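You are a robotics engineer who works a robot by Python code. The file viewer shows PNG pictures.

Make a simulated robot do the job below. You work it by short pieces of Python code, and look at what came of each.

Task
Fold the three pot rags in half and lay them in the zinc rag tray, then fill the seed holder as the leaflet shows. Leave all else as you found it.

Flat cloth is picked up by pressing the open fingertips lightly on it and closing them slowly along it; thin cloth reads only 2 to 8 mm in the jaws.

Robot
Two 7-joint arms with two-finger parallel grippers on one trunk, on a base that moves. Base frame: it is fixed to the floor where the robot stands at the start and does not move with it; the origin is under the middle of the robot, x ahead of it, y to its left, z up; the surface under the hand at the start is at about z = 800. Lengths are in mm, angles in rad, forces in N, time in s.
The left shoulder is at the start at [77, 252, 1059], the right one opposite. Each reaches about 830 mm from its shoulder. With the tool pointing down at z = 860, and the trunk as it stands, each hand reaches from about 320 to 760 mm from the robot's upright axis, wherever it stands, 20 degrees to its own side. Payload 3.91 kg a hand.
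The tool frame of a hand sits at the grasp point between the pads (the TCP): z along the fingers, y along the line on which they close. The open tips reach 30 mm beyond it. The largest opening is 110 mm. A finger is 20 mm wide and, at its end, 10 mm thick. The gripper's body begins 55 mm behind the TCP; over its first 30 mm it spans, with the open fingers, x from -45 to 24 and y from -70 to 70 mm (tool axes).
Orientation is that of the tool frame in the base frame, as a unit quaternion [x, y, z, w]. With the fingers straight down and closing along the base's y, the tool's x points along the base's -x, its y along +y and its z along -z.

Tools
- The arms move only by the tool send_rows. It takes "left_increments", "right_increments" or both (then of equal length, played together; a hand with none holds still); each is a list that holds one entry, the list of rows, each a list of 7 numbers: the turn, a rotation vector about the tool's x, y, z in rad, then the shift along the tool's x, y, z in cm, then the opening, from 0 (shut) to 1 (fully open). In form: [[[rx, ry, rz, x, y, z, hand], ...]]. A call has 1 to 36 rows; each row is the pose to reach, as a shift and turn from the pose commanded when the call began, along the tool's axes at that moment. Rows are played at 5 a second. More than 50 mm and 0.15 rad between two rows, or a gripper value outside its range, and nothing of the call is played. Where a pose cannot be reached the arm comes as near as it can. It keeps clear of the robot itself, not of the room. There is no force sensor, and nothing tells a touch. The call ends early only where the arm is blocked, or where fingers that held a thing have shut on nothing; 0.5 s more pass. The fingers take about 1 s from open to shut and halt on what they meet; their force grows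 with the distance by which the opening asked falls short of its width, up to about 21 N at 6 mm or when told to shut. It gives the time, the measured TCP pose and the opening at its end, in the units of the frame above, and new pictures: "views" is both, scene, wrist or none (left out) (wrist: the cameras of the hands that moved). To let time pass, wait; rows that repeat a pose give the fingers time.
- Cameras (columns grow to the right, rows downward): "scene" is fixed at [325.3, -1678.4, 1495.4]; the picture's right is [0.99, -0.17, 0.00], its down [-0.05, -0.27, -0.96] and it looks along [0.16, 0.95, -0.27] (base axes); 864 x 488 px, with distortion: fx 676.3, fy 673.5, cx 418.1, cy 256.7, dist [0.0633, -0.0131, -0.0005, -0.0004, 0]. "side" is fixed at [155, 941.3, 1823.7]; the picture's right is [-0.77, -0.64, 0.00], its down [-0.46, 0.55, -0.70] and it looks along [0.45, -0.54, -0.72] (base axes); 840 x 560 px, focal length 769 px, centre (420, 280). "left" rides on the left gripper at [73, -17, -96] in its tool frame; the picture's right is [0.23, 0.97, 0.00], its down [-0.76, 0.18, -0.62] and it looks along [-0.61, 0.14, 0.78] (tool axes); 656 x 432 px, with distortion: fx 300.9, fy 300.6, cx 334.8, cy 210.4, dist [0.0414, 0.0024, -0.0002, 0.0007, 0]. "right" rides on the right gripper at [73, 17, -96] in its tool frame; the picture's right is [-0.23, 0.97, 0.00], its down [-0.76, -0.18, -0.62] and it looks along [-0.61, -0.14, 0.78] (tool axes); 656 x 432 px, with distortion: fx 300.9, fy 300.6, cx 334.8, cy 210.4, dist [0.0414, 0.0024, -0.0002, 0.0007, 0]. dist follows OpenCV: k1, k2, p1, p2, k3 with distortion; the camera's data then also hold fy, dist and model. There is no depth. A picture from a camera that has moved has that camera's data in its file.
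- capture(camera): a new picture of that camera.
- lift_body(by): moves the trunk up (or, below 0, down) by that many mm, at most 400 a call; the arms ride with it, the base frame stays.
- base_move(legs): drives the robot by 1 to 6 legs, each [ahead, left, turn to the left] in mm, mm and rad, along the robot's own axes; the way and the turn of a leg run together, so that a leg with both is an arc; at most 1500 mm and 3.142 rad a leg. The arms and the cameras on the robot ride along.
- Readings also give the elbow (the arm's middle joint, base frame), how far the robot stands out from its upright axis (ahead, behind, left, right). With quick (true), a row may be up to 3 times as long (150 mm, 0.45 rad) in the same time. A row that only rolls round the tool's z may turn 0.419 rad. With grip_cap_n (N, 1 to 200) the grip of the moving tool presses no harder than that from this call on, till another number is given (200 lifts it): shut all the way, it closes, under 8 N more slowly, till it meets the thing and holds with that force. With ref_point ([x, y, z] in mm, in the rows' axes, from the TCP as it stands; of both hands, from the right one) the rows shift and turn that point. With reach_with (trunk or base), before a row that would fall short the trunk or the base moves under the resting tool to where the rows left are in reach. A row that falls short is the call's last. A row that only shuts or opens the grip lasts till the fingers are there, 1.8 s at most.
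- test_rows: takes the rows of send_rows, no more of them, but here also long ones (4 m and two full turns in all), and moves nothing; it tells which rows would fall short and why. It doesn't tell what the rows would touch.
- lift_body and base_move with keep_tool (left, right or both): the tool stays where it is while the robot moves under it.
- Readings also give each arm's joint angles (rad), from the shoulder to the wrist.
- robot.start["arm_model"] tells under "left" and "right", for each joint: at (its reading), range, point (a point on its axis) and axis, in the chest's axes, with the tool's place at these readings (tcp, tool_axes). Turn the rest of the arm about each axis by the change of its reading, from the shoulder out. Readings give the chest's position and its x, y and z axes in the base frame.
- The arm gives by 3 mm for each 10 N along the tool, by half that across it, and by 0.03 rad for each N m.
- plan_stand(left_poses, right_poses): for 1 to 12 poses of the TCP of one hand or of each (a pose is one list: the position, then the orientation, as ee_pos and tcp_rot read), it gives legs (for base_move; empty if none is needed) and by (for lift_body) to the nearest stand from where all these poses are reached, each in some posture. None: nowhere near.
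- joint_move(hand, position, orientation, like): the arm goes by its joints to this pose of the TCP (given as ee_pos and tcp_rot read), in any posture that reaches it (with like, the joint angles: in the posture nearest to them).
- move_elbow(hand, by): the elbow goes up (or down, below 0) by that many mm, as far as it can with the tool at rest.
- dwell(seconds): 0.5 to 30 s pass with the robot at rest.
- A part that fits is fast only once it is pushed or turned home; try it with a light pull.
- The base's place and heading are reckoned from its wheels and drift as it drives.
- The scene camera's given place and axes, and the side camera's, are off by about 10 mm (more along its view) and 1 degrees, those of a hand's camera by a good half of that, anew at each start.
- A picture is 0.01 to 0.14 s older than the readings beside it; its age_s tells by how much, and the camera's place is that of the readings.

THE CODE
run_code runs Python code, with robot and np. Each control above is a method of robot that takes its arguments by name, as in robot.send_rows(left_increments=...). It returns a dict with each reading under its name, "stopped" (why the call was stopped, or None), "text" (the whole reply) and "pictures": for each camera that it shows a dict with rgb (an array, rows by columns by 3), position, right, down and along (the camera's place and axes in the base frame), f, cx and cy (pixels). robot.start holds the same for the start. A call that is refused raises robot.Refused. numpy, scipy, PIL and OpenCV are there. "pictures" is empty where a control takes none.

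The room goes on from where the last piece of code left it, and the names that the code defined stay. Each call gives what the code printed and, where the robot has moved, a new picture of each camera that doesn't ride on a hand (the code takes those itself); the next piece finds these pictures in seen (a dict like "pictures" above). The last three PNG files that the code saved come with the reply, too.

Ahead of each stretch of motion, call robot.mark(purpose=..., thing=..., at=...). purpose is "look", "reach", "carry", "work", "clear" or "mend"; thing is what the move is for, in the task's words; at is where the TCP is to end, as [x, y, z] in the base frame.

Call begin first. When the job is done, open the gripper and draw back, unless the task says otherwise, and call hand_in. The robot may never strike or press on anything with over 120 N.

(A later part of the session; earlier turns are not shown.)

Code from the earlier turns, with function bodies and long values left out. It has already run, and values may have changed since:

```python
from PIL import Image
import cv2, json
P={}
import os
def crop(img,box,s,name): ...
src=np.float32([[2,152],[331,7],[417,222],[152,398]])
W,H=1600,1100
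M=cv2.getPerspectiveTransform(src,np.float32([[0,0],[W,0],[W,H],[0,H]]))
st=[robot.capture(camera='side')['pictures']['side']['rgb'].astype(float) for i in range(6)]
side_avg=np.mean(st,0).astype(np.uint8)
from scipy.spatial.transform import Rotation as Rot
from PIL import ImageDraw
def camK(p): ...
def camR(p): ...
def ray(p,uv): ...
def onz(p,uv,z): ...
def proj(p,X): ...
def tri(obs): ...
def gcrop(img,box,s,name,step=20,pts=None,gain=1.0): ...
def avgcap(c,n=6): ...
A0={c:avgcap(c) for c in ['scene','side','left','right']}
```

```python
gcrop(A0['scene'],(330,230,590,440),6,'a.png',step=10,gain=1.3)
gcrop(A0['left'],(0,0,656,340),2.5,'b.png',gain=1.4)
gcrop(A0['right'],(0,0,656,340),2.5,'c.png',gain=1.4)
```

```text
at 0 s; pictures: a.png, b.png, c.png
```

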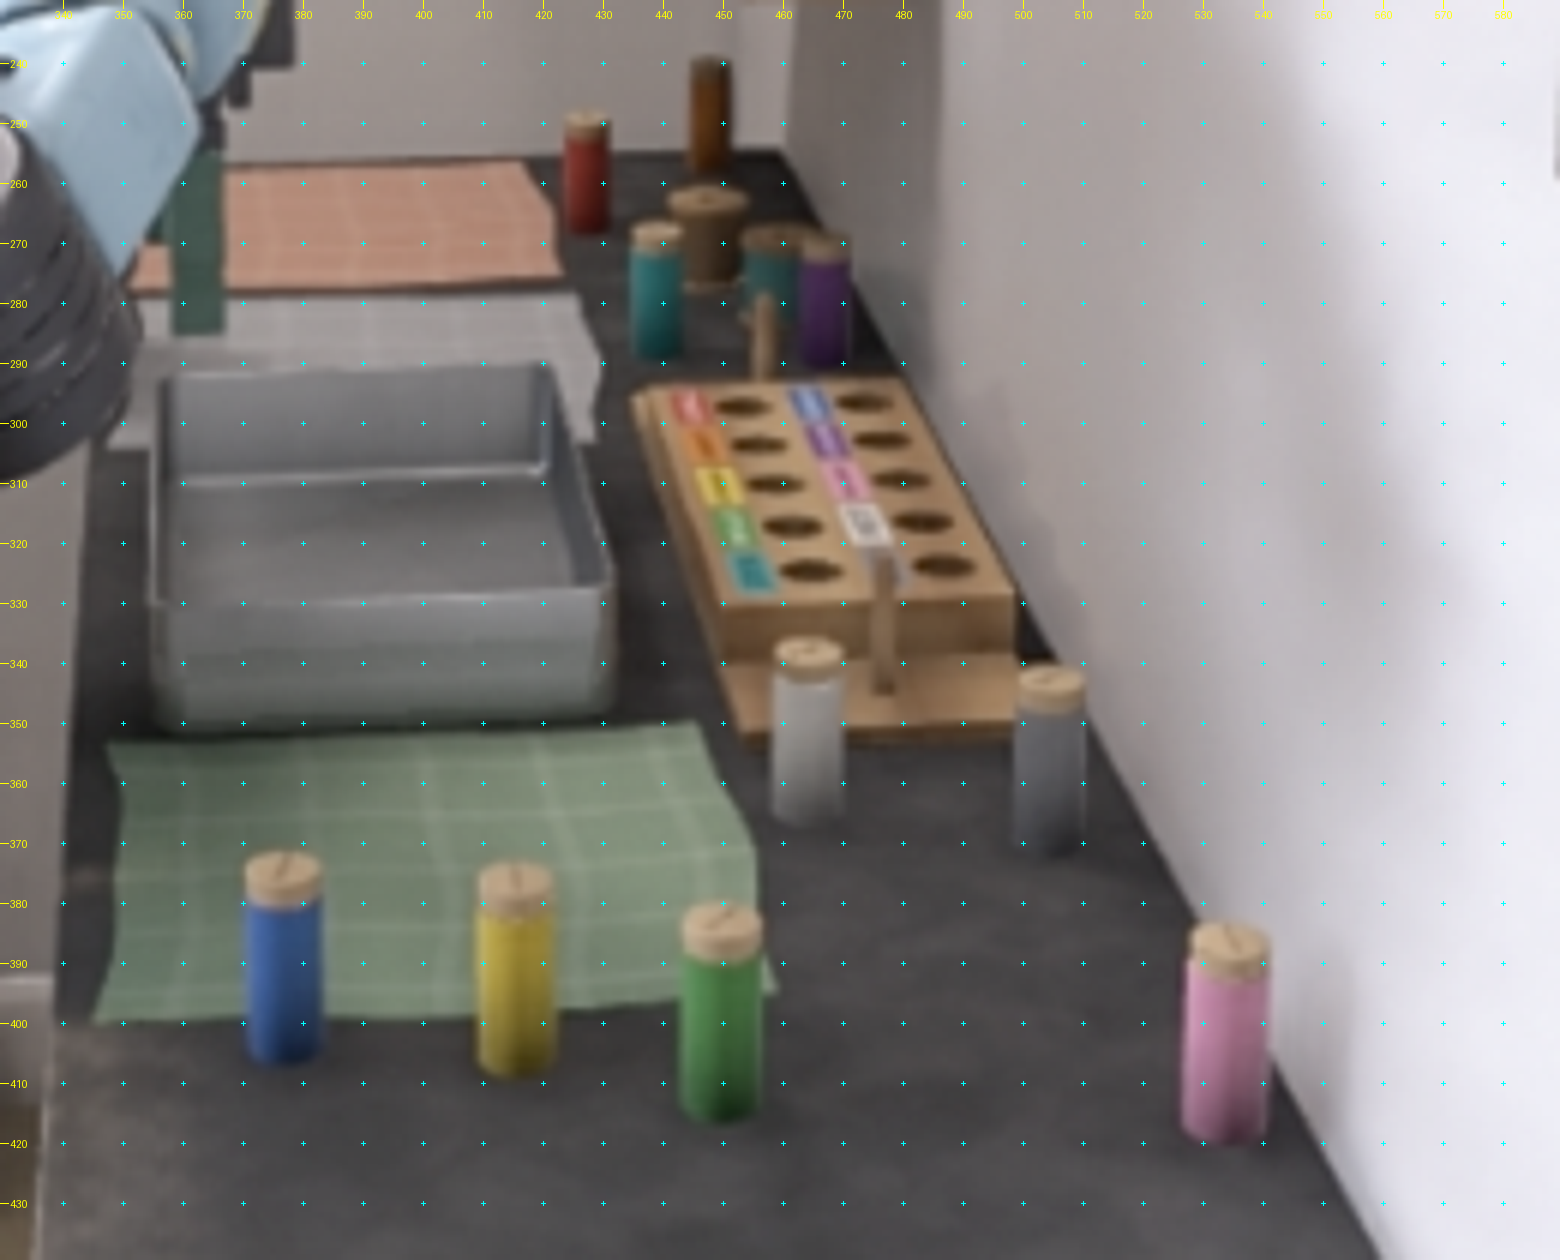

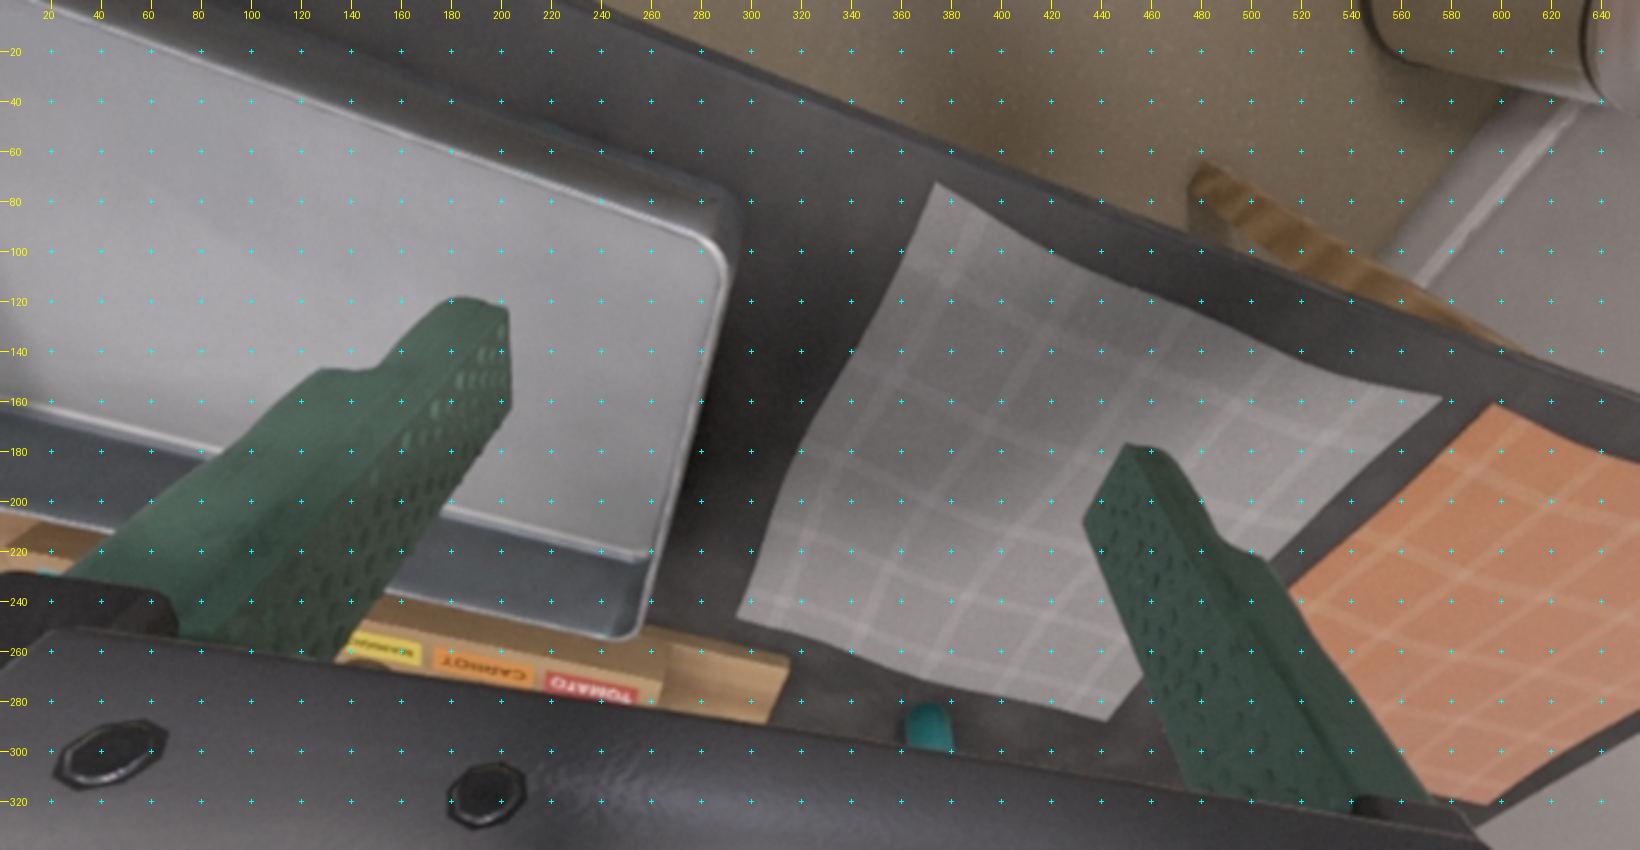

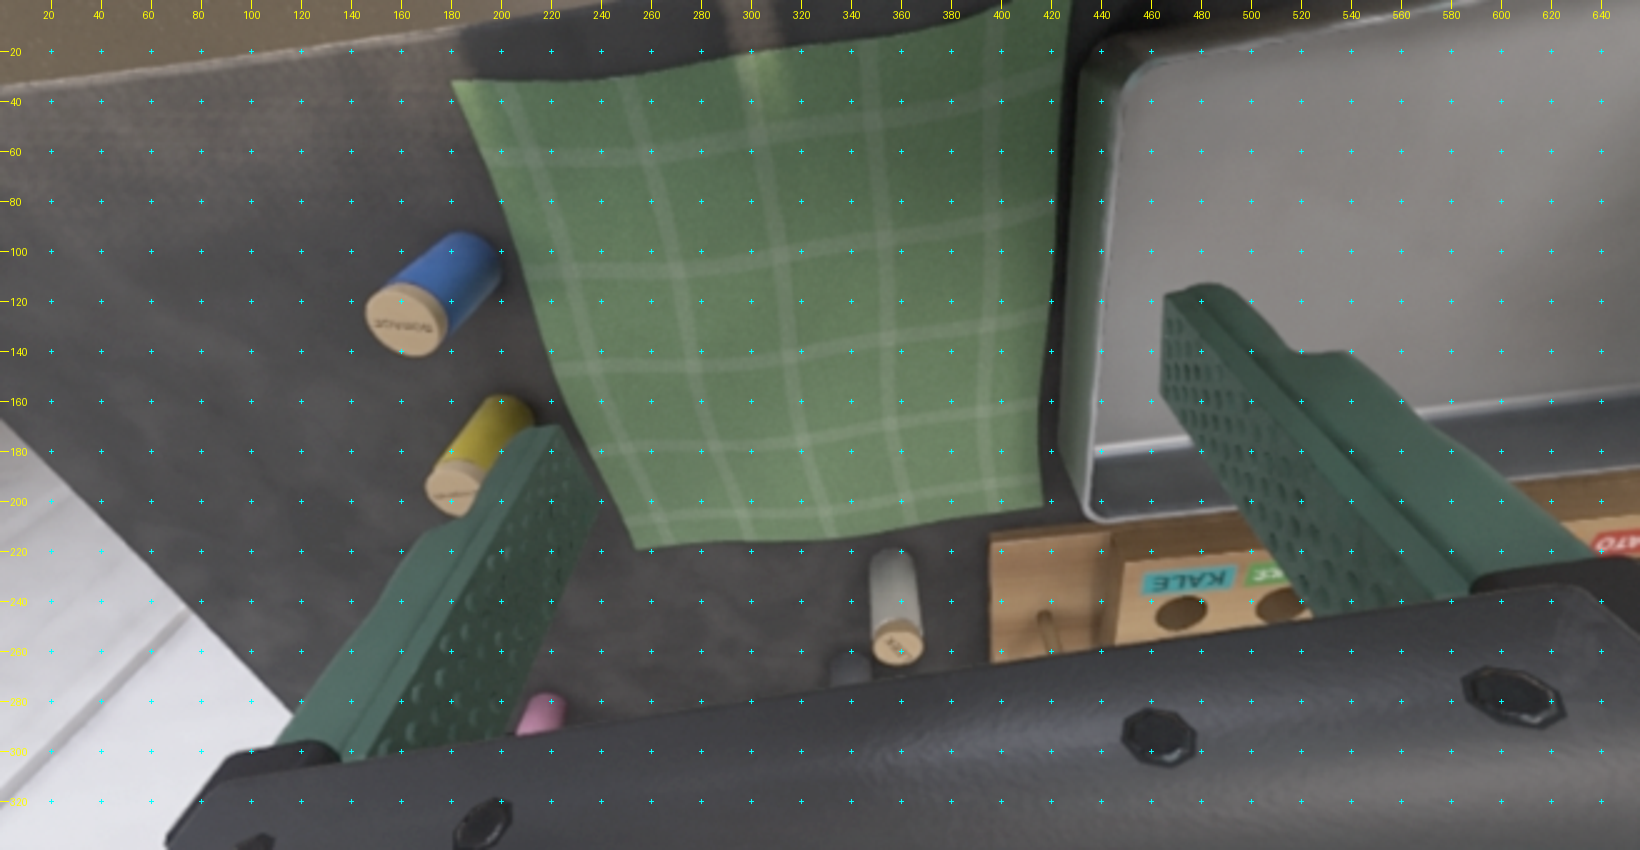

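```python
from scipy.optimize import least_squares
def px(x0,y0,s,d): return {k:(x0+v[0]/s-.5,y0+v[1]/s-.5) for k,v in d.items()}
side_o={}
side_o.update(px(60,280,4,dict(GFL=(1029,515),GNL=(1454,964),GFR=(1494,192),OFR=(957,582),ONR=(1419,1013),OFL=(401,1022),TFL=(102,757),bNL=(1393,196),bFL=(1193,43),c_red=(699,583),c_teal=(1168,201),c_orange=(248,651),s_brown=(843,357),s_teal=(949,205))))
side_o.update(px(340,170,5,dict(h_blue=(345,432),h_purple=(452,358),h_pink=(556,286),h_white=(657,217),h_grey=(752,150),h_red=(462,515),h_orange=(570,438),h_yellow=(674,363),h_green=(773,291),h_teal=(871,221),pLt=(274,518),pLb=(277,648),pRt=(959,40),pRb=(945,168),kNL=(483,632),kFL=(228,452),kFR=(768,84),kNR=(1019,235),bFR=(873,61))))
side_o.update(px(520,70,5,dict(c_pink=(473,130),c_grey=(177,360),c_white=(301,494),c_green=(770,316),c_blue=(1026,538),c_yellow=(862,427),EFR=(566,501),ENR=(1105,786),ENL=(757,1114),TFR=(629,79))))
scene_o=px(330,230,6,dict(c_red=(587,119),c_orange=(711,61),c_teal=(657,230),c_purple=(826,240),s_brown=(707,199),s_teal=(779,237),h_blue=(864,402),h_purple=(882,440),h_pink=(901,480),h_white=(922,522),h_grey=(943,566),h_red=(741,407),h_orange=(758,444),h_yellow=(774,484),h_green=(792,526),h_teal=(811,571),c_white=(808,649),c_grey=(1051,679),c_pink=(1231,939),c_green=(722,918),c_yellow=(516,879),c_blue=(283,867),ENL=(107,744),EFL=(696,721),EFR=(777,992),ENR=(93,1023),OFL=(522,162),OFR=(563,275),ONR=(130,290),GFL=(577,293),GFR=(597,441),GNR=(107,448),TFL=(781,150),kNR=(724,604),kFR=(1014,591),kFL=(900,378),kNL=(652,385),bNR=(742,735),bNL=(632,396),pRt=(882,549),pRb=(883,690),pLt=(765,294)))
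left_o=px(0,0,2.5,dict(GNR=(935,182),GNL=(1443,398),GFR=(736,616),GFL=(1107,721),ONR=(1493,403),OFR=(1488,805),bNL=(789,668)))
right_o=px(0,0,2.5,dict(ENR=(452,81),EFR=(636,549),EFL=(1043,505),c_blue=(405,321),c_white=(898,648),h_teal=(1181,612),bNR=(990,542)))
S0=robot.start
def toolT(r,h): return np.array(r[h+'_ee_pos'],float),Rot.from_quat(r[h+'_tcp_rot']).as_matrix()
for h in ['left','right']:
    t,R=toolT(S0,h); p=A0[h]
    print(h,'cam in tool',R.T@(p['position']-t),(R.T@camR(p)).round(3).T)
    for x in (10,-10):
        for y in (-55,55):
            print(x,y,proj(p,t+R@np.array([x,y,30])).round(1))
gcrop(A0['left'],(150,100,230,200),10,'a.png',step=10,gain=1.6)
gcrop(A0['left'],(410,160,510,250),10,'b.png',step=10,gain=1.6)
for k in side_o:
    if k in scene_o:
        X,e=tri([(A0['side'],side_o[k]),(A0['scene'],scene_o[k])]); print(k,X.round(1),e)
```

```text
left cam in tool [ 72.78583474 -17.27285025 -95.65548027] [[ 0.226  0.974 -0.   ]
 [-0.762  0.177 -0.623]
 [-0.607  0.141  0.782]]
10 -55 [[216.7 124.5]]
10 55 [[450.9 174. ]]
-10 -55 [[217.4 164.2]]
-10 55 [[433.2 205.8]]
right cam in tool [ 71.55629065  16.15312832 -95.25158116] [[-0.228  0.974  0.   ]
 [-0.761 -0.178 -0.624]
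 [-0.607 -0.142  0.782]]
10 -55 [[219.8 171.7]]
10 55 [[456.4 120.9]]
-10 -55 [[237.6 203.9]]
-10 55 [[455.4 161.3]]
GFL [731.8 496.2 795.3] [array([2.8, 3.1]), array([ 1.7, -1. ])]
GFR [695.7 244.9 795.9] [array([2.4, 2.5]), array([ 1.7, -1. ])]
OFR [731.3 536.3 794. ] [array([3. , 3.4]), array([ 1.8, -1.1])]
ONR [479.8 555.8 790. ] [array([2.4, 2.2]), array([ 1.2, -0.4])]
OFL [750.6 789.  791.6] [array([3.7, 4.2]), array([ 1.7, -1.1])]
TFL [922.8 795.6 791.1] [array([3.8, 4.7]), array([ 1.8, -1.4])]
bNL [721.6 282.1 806.5] [array([2.6, 2.9]), array([ 1.8, -1.1])]
c_red [762.5 625.  864.2] [array([3.7, 4.4]), array([ 1.9, -1.3])]
c_teal [755.4 382.2 866.5] [array([3.1, 3.6]), array([ 2. , -1.3])]
c_orange [864.6 747.9 865.2] [array([3.7, 4.6]), array([ 1.8, -1.4])]
s_brown [811.9 511.8 844.7] [array([3.5, 4.2]), array([ 2.1, -1.5])]
s_teal [835.7 430.1 845.4] [array([3.5, 4.4]), array([ 2.2, -1.6])]
h_blue [816.1 167.7 837.7] [array([2.4, 3. ]), array([ 2. , -1.4])]
h_purple [810.8 111.6 837.8] [array([2.4, 3. ]), array([ 2.1, -1.4])]
h_pink [805.3  55.1 838.2] [array([2.4, 3. ]), array([ 2.1, -1.5])]
h_white [799.9  -1.6 838.6] [array([2.3, 2.8]), array([ 2.1, -1.5])]
h_grey [794.6 -57.4 839.3] [array([2.3, 2.8]), array([ 2.2, -1.5])]
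h_red [755.6 173.1 836.8] [array([2.8, 3.3]), array([ 2.2, -1.4])]
h_orange [750.7 116.7 837.2] [array([2.5, 2.9]), array([ 2. , -1.3])]
h_yellow [745.4  60.1 837.6] [array([2.4, 2.8]), array([ 2.1, -1.3])]
h_green [740.5   3.8 838. ] [array([2.3, 2.6]), array([ 2.1, -1.3])]
h_teal [735.1 -53.5 838.5] [array([2.1, 2.4]), array([ 2. , -1.3])]
pLt [783.2 243.7 872.2] [array([2.8, 3.4]), array([ 2.1, -1.4])]
pRt [ 747.6 -126.7  876.5] [array([2.1, 2.6]), array([ 2.2, -1.4])]
pRb [ 748.1 -127.7  811.7] [array([1.7, 1.9]), array([ 1.7, -1.1])]
kNL [716.7 211.7 836. ] [array([2.1, 2.3]), array([ 1.5, -0.9])]
kFL [843.2 202.4 836.9] [array([2.3, 2.9]), array([ 1.8, -1.3])]
kFR [814.9 -94.8 840.2] [array([1.8, 2.3]), array([ 1.9, -1.3])]
kNR [688.  -85.  837.8] [array([1.7, 1.8]), array([ 1.6, -1. ])]
c_pink [ 771.7 -493.8  875.3] [array([1.5, 1.9]), array([ 2.3, -1.6])]
c_grey [ 779.8 -263.4  872.6] [array([1.9, 2.4]), array([ 2.3, -1.6])]
c_white [ 693.  -219.1  872.2] [array([1.9, 2.1]), array([ 2.1, -1.3])]
c_green [ 605.5 -451.1  874.1] [array([1.3, 1.2]), array([ 1.6, -0.8])]
c_blue [ 461.4 -382.9  871.1] [array([0.5, 0.4]), array([ 0.6, -0.2])]
c_yellow [ 541.8 -406.7  872.2] [array([1.3, 1. ]), array([ 1.5, -0.6])]
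EFR [ 644.  -373.2  803.5] [array([1.3, 1.2]), array([ 1.6, -0.8])]
ENR [ 394.1 -351.3  800.2] [array([-0.1, -0.1]), array([-0.1,  0. ])]
ENL [ 417.6 -100.6  797.3] [array([0.4, 0.3]), array([ 0.4, -0.1])]
at 0 s; pictures: a.png, b.png
```

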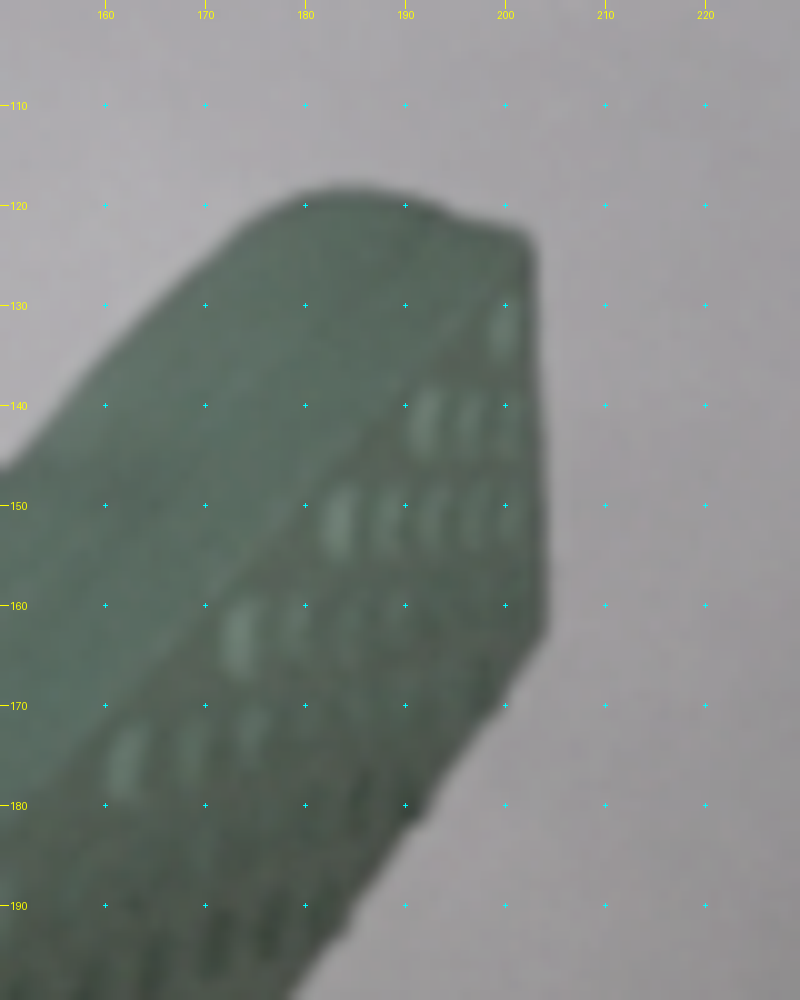

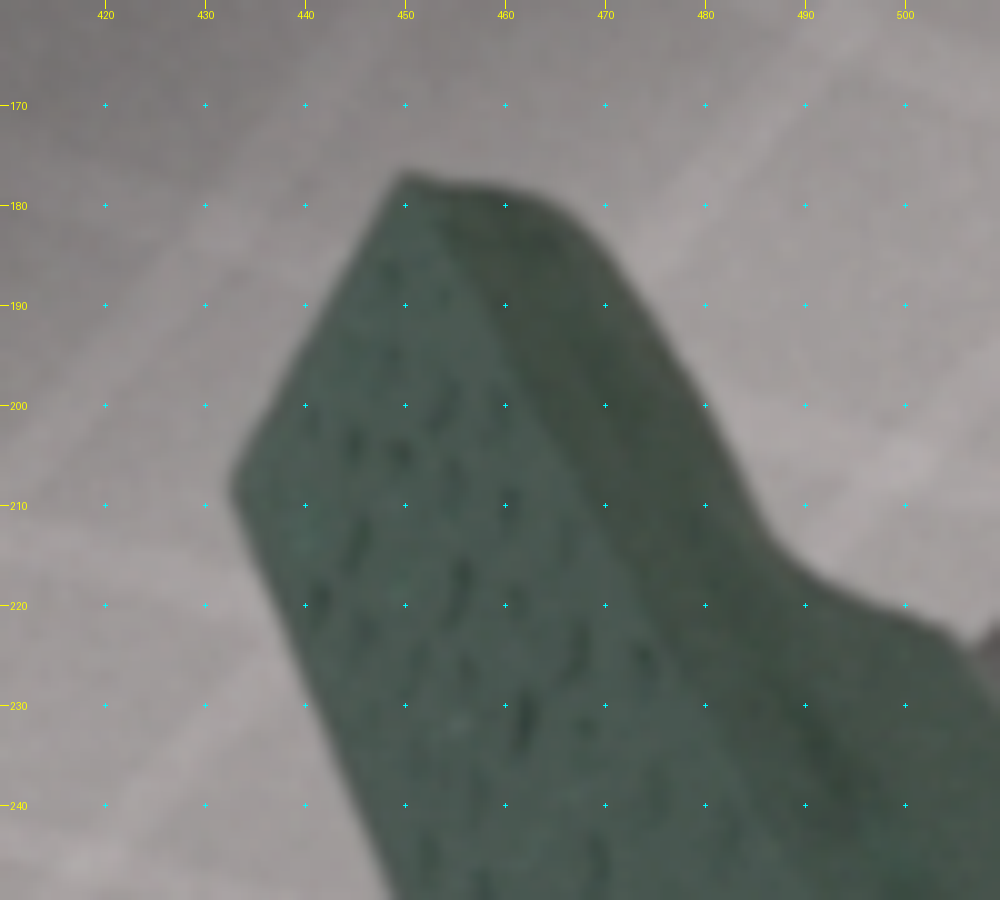

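```python
gcrop(A0['right'],(180,150,260,230),10,'a.png',step=10,gain=1.6)
gcrop(A0['right'],(440,95,530,185),10,'b.png',step=10,gain=1.6)
gcrop(A0['scene'],(200,90,520,330),5,'c.png',step=10,gain=1.3)
r=robot.capture(camera='right'); print(r['text']); print(r['pictures']['right']['position'])
```

```text
taken
[ 377.5 -154.3 1158.2]
at 0 s; pictures: a.png, b.png, c.png
```

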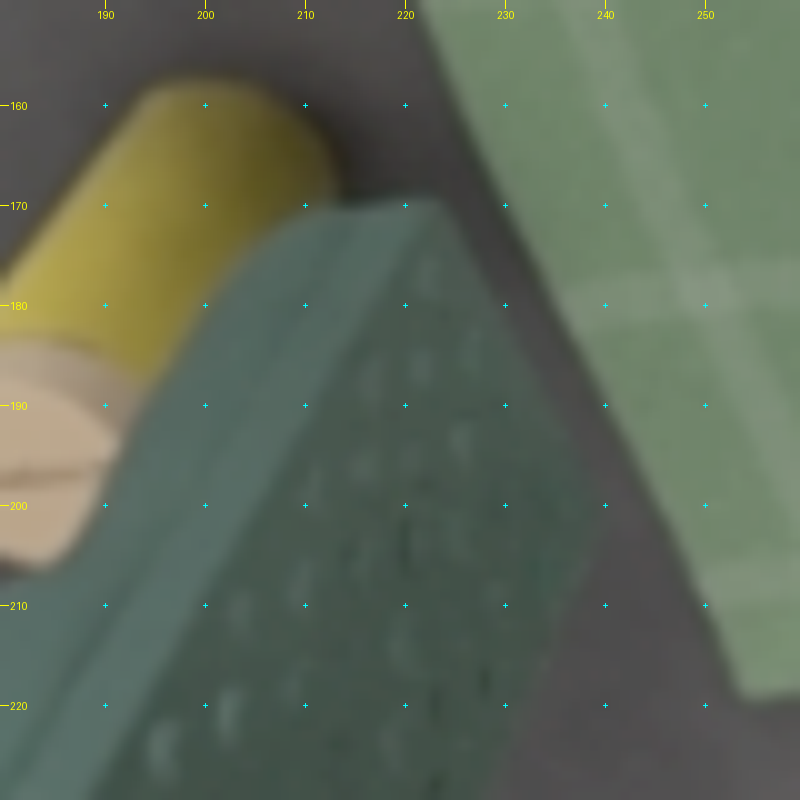

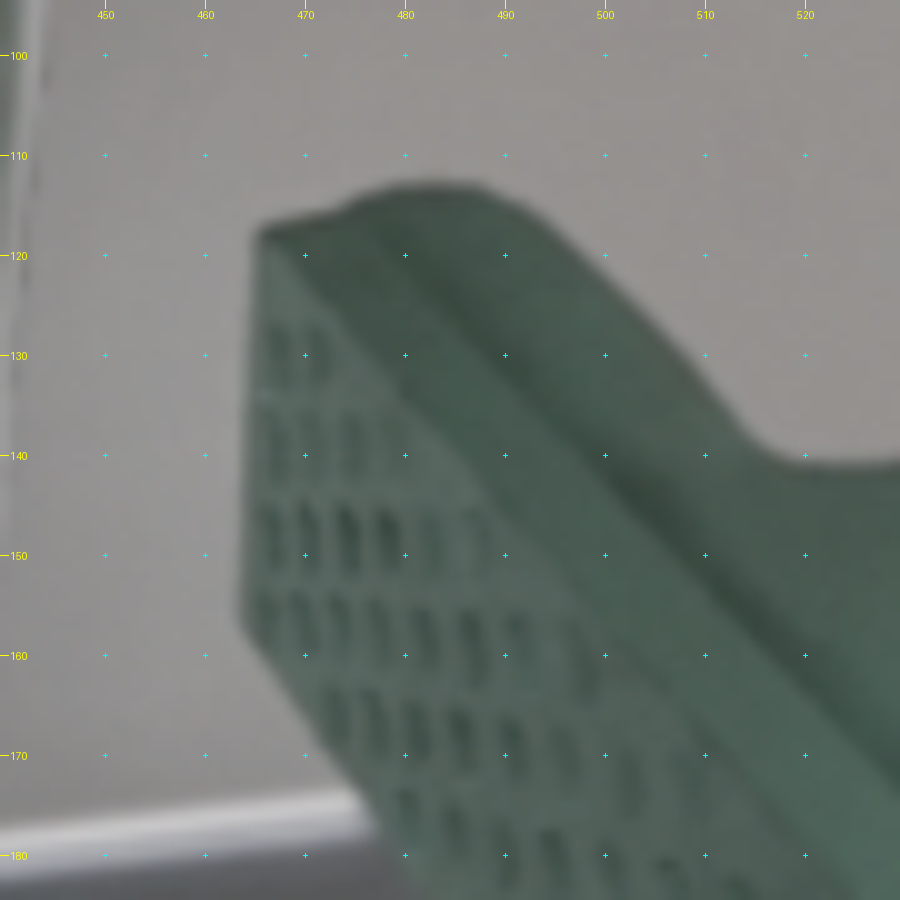

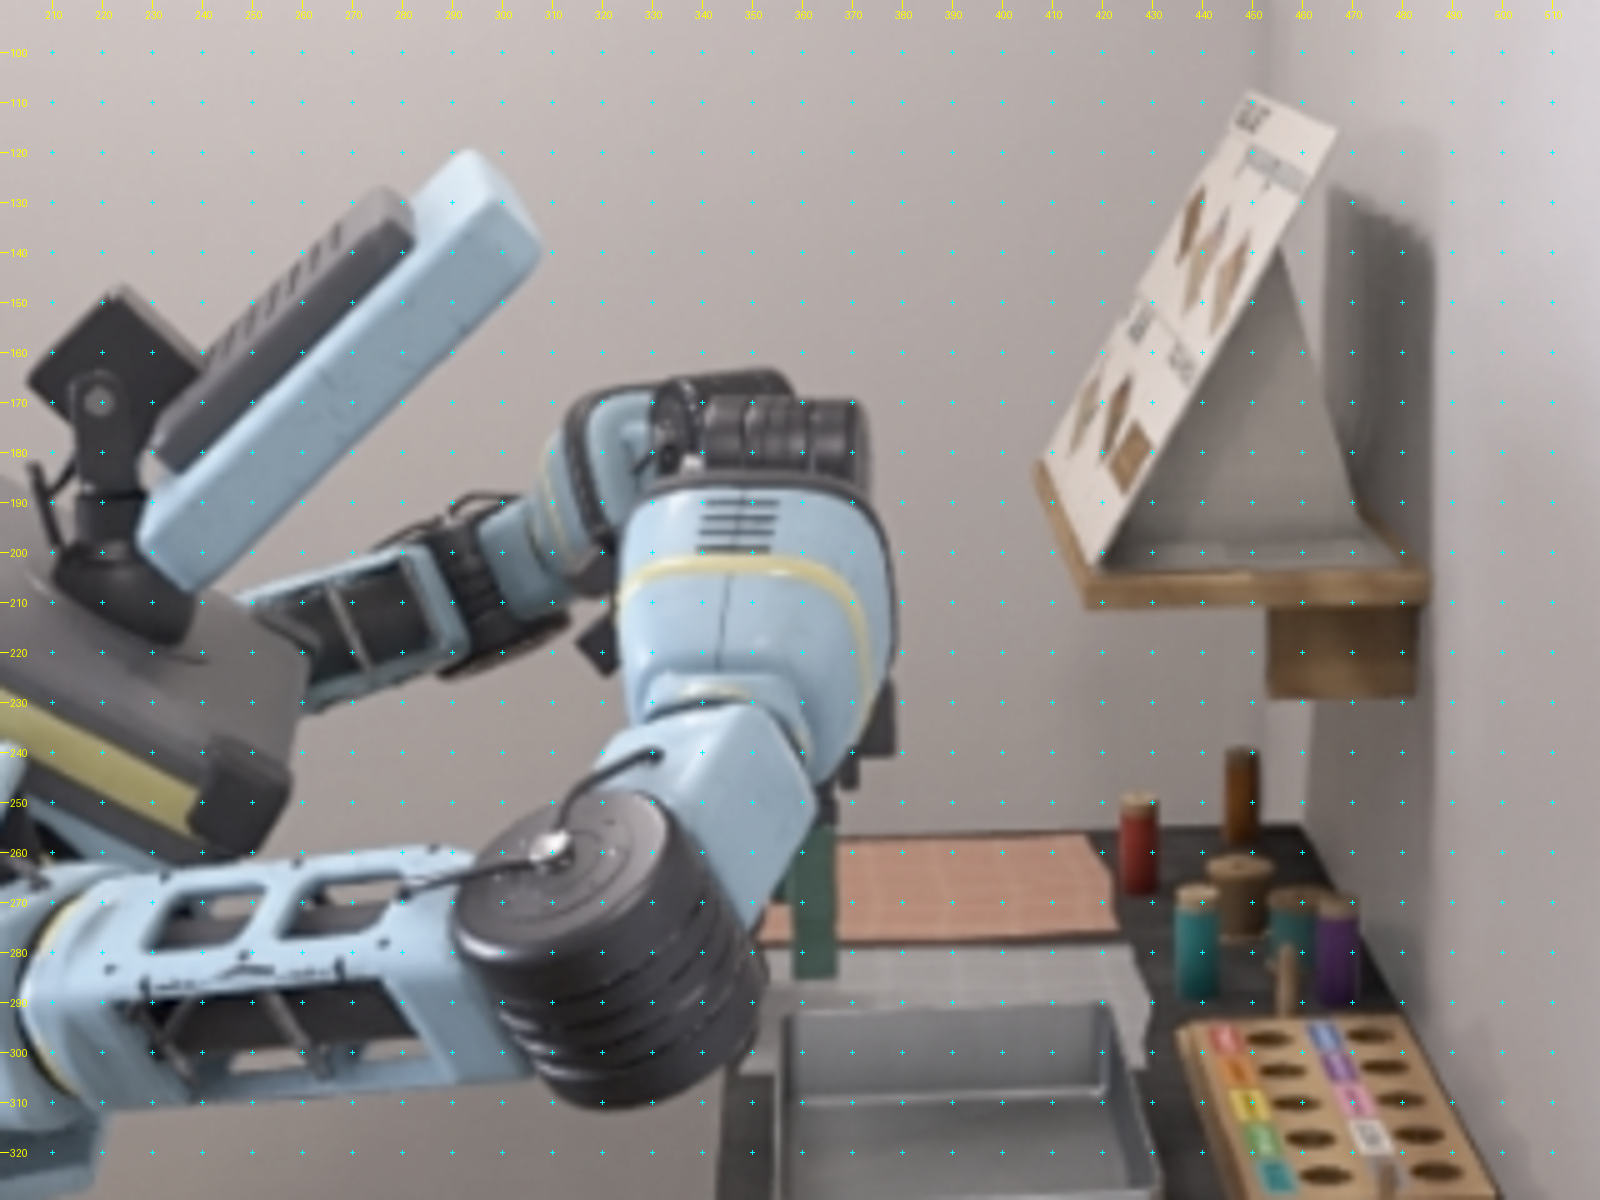

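```python
# nominal mounts
def nomR(h):
    t,R=toolT(S0,h); return R.T@camR(A0[h])
MR={'left':nomR('left'),'right':nomR('right')}
MT={'left':np.array([72.7,-17.0,-95.6]),'right':np.array([72.7,17.0,-95.6])}
tips_o={'left':{(1,-1):(202.8,122.3),(-1,-1):(204.4,162.8),(1,1):(449.8,176.3),(-1,1):(432.4,208.2)},
        'right':{(1,-1):(223.2,169.2),(-1,-1):(240.3,201.2),(1,1):(465.0,117.0),(-1,1):(463.2,156.8)}}
side_o.update(shNL=(60+338/4-.5,280+533/4-.5),shNLb=(60+343/4-.5,280+563/4-.5),shNR=(340+456/5-.5,170+242/5-.5),lfTL=(2,152),lfTR=(331,7),lfBR=(340+388/5-.5,170+256/5-.5))
scene_o.update(px(200,90,5,dict(shNL=(1033,461),shNR=(1083,572),lfTL=(1250,90),lfTR=(1338,128),lfBR=(1098,564))))
def pproj(K,d,R,t,X):
    Xc=(np.atleast_2d(X)-t)@R; x=Xc[:,0]/Xc[:,2]; y=Xc[:,1]/Xc[:,2]; r2=x*x+y*y
    k=1+d[0]*r2+d[1]*r2*r2
    xd=x*k+2*d[2]*x*y+d[3]*(r2+2*x*x); yd=y*k+d[2]*(r2+2*y*y)+2*d[3]*x*y
    return np.c_[K[0,0]*xd+K[0,2],K[1,1]*yd+K[1,2]]
def corr(p,c):
    R=camR(p); q=dict(p); R2=R@Rot.from_rotvec(c[3:]).as_matrix()
    q['position']=np.array(p['position'],float)+R@c[:3]; q['right'],q['down'],q['along']=R2.T; return q
VIEWS=[dict(cam='side',p=A0['side'],o=side_o),dict(cam='scene',p=A0['scene'],o=scene_o),dict(cam='left',p=A0['left'],o=left_o),dict(cam='right',p=A0['right'],o=right_o)]
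def group(k):
    if k[0] in 'GOE' and len(k)==3: return 'rag'
    if k in('TFL','TFR'): return 'table'
    if k[:2]=='c_': return 'cap'
    if k[:2]=='h_' or k[0]=='k': return 'block'
    if k[:2]=='s_': return 'spool'
    if k in('bNL','bNR','bFL','bFR','pLb','pRb'): return 'base'
    if k in('pLt','pRt'): return 'peg'
    if k in('shNL','shNR'): return 'shelf'
    return None
GZ=dict(rag=798,table=796,cap=868,block=838,spool=845,base=807,peg=874,shelf=1080)
def BA(views,verbose=True):
    names=sorted({k for v in views for k in v['o']})
    X0=[]
    for k in names:
        ob=[(v['p'],v['o'][k]) for v in views if k in v['o']]
        X0.append(tri(ob)[0] if len(ob)>1 else onz(*ob[0],GZ.get(group(k),1060)))
    cams=['side','scene','left','right']; hv=[i for i,v in enumerate(views) if v['cam'] in('left','right')]
    gs=list(GZ)
    x0=np.r_[np.zeros(24),np.zeros(6*len(hv)),[10,55,30],[GZ[g] for g in gs],np.ravel(X0)]
    idx={k:i for i,k in enumerate(names)}
    pre=[(camK(v['p']),camR(v['p']),np.array(v['p']['position'],float),[idx[k] for k in v['o']],np.array(list(v['o'].values()))) for v in views]
    def unpack(x):
        C={c:x[6*i:6*i+6] for i,c in enumerate(cams)}; n=24
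        V={i:x[n+6*j:n+6*j+6] for j,i in enumerate(hv)}; n+=6*len(hv)
        tp=x[n:n+3]; n+=3; Z=dict(zip(gs,x[n:n+len(gs)])); n+=len(gs)
        return C,V,tp,Z,x[n:].reshape(-1,3)
    def res(x,det=False):
        C,V,tp,Z,X=unpack(x); out=[]; D=[]
        for i,v in enumerate(views):
            (K,d),R,t,ii,uv=pre[i]; c=C[v['cam']]
            t2=t+R@c[:3]; R2=R@Rot.from_rotvec(c[3:]).as_matrix()
            if i in V: t2=t2+V[i][:3]; R2=Rot.from_rotvec(V[i][3:]).as_matrix()@R2
            e=pproj(K,d,R2,t2,X[ii])-uv; out.append(e.ravel()/(0.4 if i not in V else 0.6)); D.append(e)
        for h in('left','right'):
            K,d=camK(A0[h]); c=C[h]
            T=np.array([[a*tp[0],b*tp[1],tp[2]] for a,b in tips_o[h]])
            e=pproj(K,d,MR[h]@Rot.from_rotvec(c[3:]).as_matrix(),MT[h]+MR[h]@c[:3],T)-np.array(list(tips_o[h].values())); out.append(e.ravel()/0.7); D.append(e)
        if det: return D
        for c in cams:
            s=1 if c in('side','scene') else .55
            out.append(C[c]/(s*np.array([7,7,14,.012,.012,.012])))
        for i in V: out.append(V[i]/np.array([2,2,2,.004,.004,.004]))
        out.append((tp-[10,55,30])/[.7,.7,1.0])
        out.append([(X[idx[k],2]-Z[group(k)])/(1.0 if group(k) in('rag','table','base','peg') else .3) for k in names if group(k)])
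        out.append([(Z['rag']-Z['table']-2)/1.5])
        out.append([(X[idx[k],2]-X0[idx[k]][2])/100 for k in names])
        return np.concatenate(out)
    s=least_squares(res,x0,x_scale='jac',loss='soft_l1',f_scale=2.)
    C,V,tp,Z,X=unpack(s.x)
    if verbose:
        for c in C: print(c,C[c][:3].round(1),np.degrees(C[c][3:]).round(2))
        for i in V: print(i,views[i]['cam'],V[i][:3].round(1),np.degrees(V[i][3:]).round(2))
        print(tp.round(1),{k:round(z,1) for k,z in Z.items()})
        print([float(np.sqrt((e**2).mean()).round(2)) for e in res(s.x,True)])
    return C,V,Z,dict(zip(names,X))
CC,VV,ZZ,PT=BA(VIEWS)
np.set_printoptions(suppress=True,linewidth=200)
for k,v in PT.items(): print(k,v.round(1))
```

```text
side [-1.3  0.9 18.9] [-0.52 -0.06 -0.29]
scene [ 0.1 -4.7 10.2] [0.18 0.01 0.31]
left [3.4 0.7 6.9] [ 0.79 -0.19 -0.35]
right [-2.5  2.1  3.3] [ 0.04 -0.19 -0.01]
2 left [-0.   1.3 -1.7] [-0.16  0.22  0.03]
3 right [-0.2 -1.6  1.7] [-0.12  0.02 -0.02]
[ 9.6 55.2 30. ] {'rag': np.float64(800.6), 'table': np.float64(798.0), 'cap': np.float64(870.4), 'block': np.float64(839.1), 'spool': np.float64(849.8), 'base': np.float64(810.2), 'peg': np.float64(875.5), 'shelf': np.float64(1100.3)}
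[0.14, 0.27, 34.37, 0.17, 0.12, 0.13]
EFL [ 666.6 -100.9  800.7]
EFR [ 644.3 -348.2  800.9]
ENL [417.9 -78.1 800.6]
ENR [ 395.5 -324.6  800.4]
GFL [727.6 504.4 800. ]
GFR [692.6 259.1 800.3]
GNL [480.3 542.2 800.2]
GNR [445.5 297.2 800.3]
OFL [744.7 791.5 800.5]
OFR [725.3 546.5 803.7]
ONR [477.8 564.  800.4]
TFL [915.1 798.2 797.7]
TFR [ 783.6 -662.8  798. ]
bFL [844.4 284.9 810.2]
bFR [ 806.9 -144.4  810.2]
bNL [718.3 295.4 810.2]
bNR [ 679.5 -135.1  809.6]
c_blue [ 462.6 -354.8  870.3]
c_green [ 606.7 -423.8  870.5]
c_grey [ 779.1 -240.5  870.3]
c_orange [858.2 751.  870.4]
c_pink [ 772.6 -468.4  870.3]
c_purple [836.5 359.6 870.4]
c_red [758.  631.  870.4]
c_teal [751.9 393.5 870.5]
c_white [ 692.7 -196.4  870.5]
c_yellow [ 543.  -379.1  870.4]
h_blue [812.6 182.9 839.1]
h_green [738.4  22.7 839.1]
h_grey [792.5 -37.9 839.1]
h_orange [748.1 133.4 839.1]
h_pink [802.5  72.6 839.1]
h_purple [807.6 128.  839.1]
h_red [753.1 188.6 839.1]
h_teal [733.2 -33.5 839. ]
h_white [797.4  17.  839. ]
h_yellow [743.1  77.9 839.1]
kFL [838.8 217.2 839. ]
kFR [812.6 -75.  839.1]
kNL [713.3 226.9 839.1]
kNR [686.3 -63.7 839. ]
lfBR [ 672.9  325.7 1102.3]
lfTL [ 855.5  727.9 1360.5]
lfTR [ 818.   316.1 1361.4]
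pLb [779.8 258.5 810.2]
pLt [779.7 258.  875.2]
pRb [ 746.4 -107.   810.7]
pRt [ 746.3 -105.5  875.7]
s_brown [807.2 520.3 849.9]
s_teal [831.4 440.3 849.8]
shNL [ 701.1  757.4 1100.1]
shNLb [ 721.7  752.8 1060. ]
shNR [ 662.9  307.9 1100.4]
at 0 s; pictures: none, as the robot has not moved
```

```python
left_o['OFL']=left_o.pop('OFR')
CC,VV,ZZ,PT=BA(VIEWS)
for k,v in PT.items(): print(k,v.round(1))
def fix(p,cam): return corr(p,CC[cam])
def topview(p,z,xr,yr,s=2,name=None,step=50,gain=1.3,marks=None):
    # picture: up = +x, left = +y
    xs=np.arange(xr[1],xr[0],-1/s); ys=np.arange(yr[1],yr[0],-1/s)
    Y,X=np.meshgrid(ys,xs); W=np.c_[X.ravel(),Y.ravel(),np.full(X.size,z)]
    K,d=camK(p); uv=pproj(K,d,camR(p),p['position'],W).astype(np.float32)
    uv[((W-p['position'])@camR(p))[:,2]<20]=-100
    im=cv2.remap(p['rgb'],uv[:,0].reshape(X.shape),uv[:,1].reshape(X.shape),cv2.INTER_CUBIC)
    im=(255*(im/255.)**(1/gain)).astype(np.uint8)
    if name is None: return im
    I=Image.fromarray(im); D=ImageDraw.Draw(I)
    for x in range(int(np.ceil(xr[0]/step))*step,int(xr[1]),step):
        D.text((2,(xr[1]-x)*s-5),str(x),fill=(255,255,0))
        for y in range(int(np.ceil(yr[0]/step))*step,int(yr[1]),step):
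            u,v=(yr[1]-y)*s,(xr[1]-x)*s; D.line([(u-3,v),(u+3,v)],fill=(0,255,255)); D.line([(u,v-3),(u,v+3)],fill=(0,255,255))
    for y in range(int(np.ceil(yr[0]/step))*step,int(yr[1]),step): D.text(((yr[1]-y)*s-8,2),str(y),fill=(255,255,0))
    if marks is not None:
        for m in marks:
            u,v=(yr[1]-m[1])*s,(xr[1]-m[0])*s; D.ellipse([u-3,v-3,u+3,v+3],outline=(255,0,0))
    I.save(name); return im
topview(fix(A0['side'],'side'),ZZ['rag'],(330,950),(-700,850),1.1,'a.png')
topview(fix(A0['right'],'right'),ZZ['rag'],(340,740),(-450,50),2.5,'b.png');
# tray rim
sc=fix(A0['scene'],'scene'); sd=fix(A0['side'],'side'); lf=fix(A0['left'],'left'); rt=fix(A0['right'],'right')
print(tri([(sd,(340+648/5-.5,170+635/5-.5)),(sc,(330+548/6-.5,230+366/6-.5)),(lf,(634/2.5,635/2.5))]))
print(tri([(sd,(520+722/5-.5,70+975/5-.5)),(sc,(330+155/6-.5,230+600/6-.5)),(rt,(1133/2.5,75/2.5))]))
print(tri([(sc,(330+606/6-.5,230+584/6-.5)),(rt,(1091/2.5,515/2.5))]))
print(tri([(sc,(330+163/6-.5,230+377/6-.5)),(lf,(718/2.5,248/2.5))]))
```

```text
side [-3.2  1.  15.4] [-0.49 -0.08 -0.24]
scene [ 0.3 -6.3  7.6] [0.18 0.04 0.31]
left [ 2.4 -0.6  6.7] [ 0.25  0.13 -0.3 ]
right [-2.6  2.   3.2] [-0.04 -0.15  0.01]
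2 left [-0.5  0.8 -2.7] [0.01 0.12 0.01]
3 right [ 0.2 -1.1  2.3] [-0.09 -0.03 -0.02]
[ 9.6 55.2 30. ] {'rag': np.float64(801.2), 'table': np.float64(798.5), 'cap': np.float64(871.2), 'block': np.float64(839.8), 'spool': np.float64(850.5), 'base': np.float64(811.0), 'peg': np.float64(876.2), 'shelf': np.float64(1101.3)}
[0.12, 0.24, 0.15, 0.18, 0.18, 0.13]
EFL [ 668.2 -100.   801.3]
EFR [ 645.8 -347.7  801.5]
ENL [419.  -76.8 801.2]
ENR [ 396.6 -323.9  801. ]
GFL [729.5 507.2 801.5]
GFR [694.5 261.  801.1]
GNL [481.6 544.9 801.2]
GNR [446.8 298.5 801. ]
OFL [746.9 794.3 801.1]
OFR [728.7 546.8 801.2]
ONR [479.1 566.8 801.4]
TFL [917.9 801.  798.3]
TFR [ 785.4 -663.1  798.5]
bFL [846.6 286.5 811. ]
bFR [ 808.8 -143.5  811. ]
bNL [720.2 297.4 811.2]
bNR [ 681.  -134.3  810.3]
c_blue [ 463.6 -354.1  871.1]
c_green [ 608.  -423.4  871.2]
c_grey [ 780.9 -239.9  871.1]
c_orange [860.7 753.7 871.2]
c_pink [ 774.3 -468.2  871.1]
c_purple [838.7 361.3 871.2]
c_red [760.1 633.4 871.2]
c_teal [754.  395.3 871.2]
c_white [ 694.3 -195.8  871.2]
c_yellow [ 544.2 -378.5  871.1]
h_blue [814.7 184.3 839.8]
h_green [740.3  23.9 839.8]
h_grey [794.5 -36.9 839.8]
h_orange [750.1 134.7 839.8]
h_pink [804.6  73.8 839.8]
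h_purple [809.7 129.3 839.8]
h_red [755.1 190.  839.8]
h_teal [735.  -32.5 839.7]
h_white [799.4  18.1 839.8]
h_yellow [745.   79.2 839.8]
kFL [841.  218.6 839.7]
kFR [814.6 -74.2 839.8]
kNL [715.1 228.5 839.8]
kNR [688.  -62.7 839.7]
lfBR [ 674.6  327.3 1103.4]
lfTL [ 857.9  730.3 1362.2]
lfTR [ 820.   317.4 1363.2]
pLb [781.8 260.2 811. ]
pLt [781.8 259.6 876. ]
pRb [ 748.2 -106.1  811.5]
pRt [ 748.1 -104.6  876.5]
s_brown [809.5 522.4 850.5]
s_teal [833.7 442.2 850.5]
shNL [ 703.1  760.  1101.2]
shNLb [ 724.5  755.2 1060. ]
shNR [ 664.6  309.4 1101.4]
(array([660.13394351, 211.31682922, 861.63703684]), [array([-1. ,  0.1]), array([-0. , -0.5]), array([-1.1, -1.7])])
(array([442.85143085, -69.38526862, 861.61562442]), [array([0.6, 0.1]), array([0.3, 0.1]), array([0.7, 0.3])])
(array([631.6156403 , -85.0866626 , 860.56810746]), [array([-0.3,  0.3]), array([0.3, 0.8])])
(array([471.1843354 , 226.29856848, 861.43618445]), [array([ 0.1, -0.1]), array([ 0.1, -0.5])])
at 0 s; pictures: a.png, b.png
```

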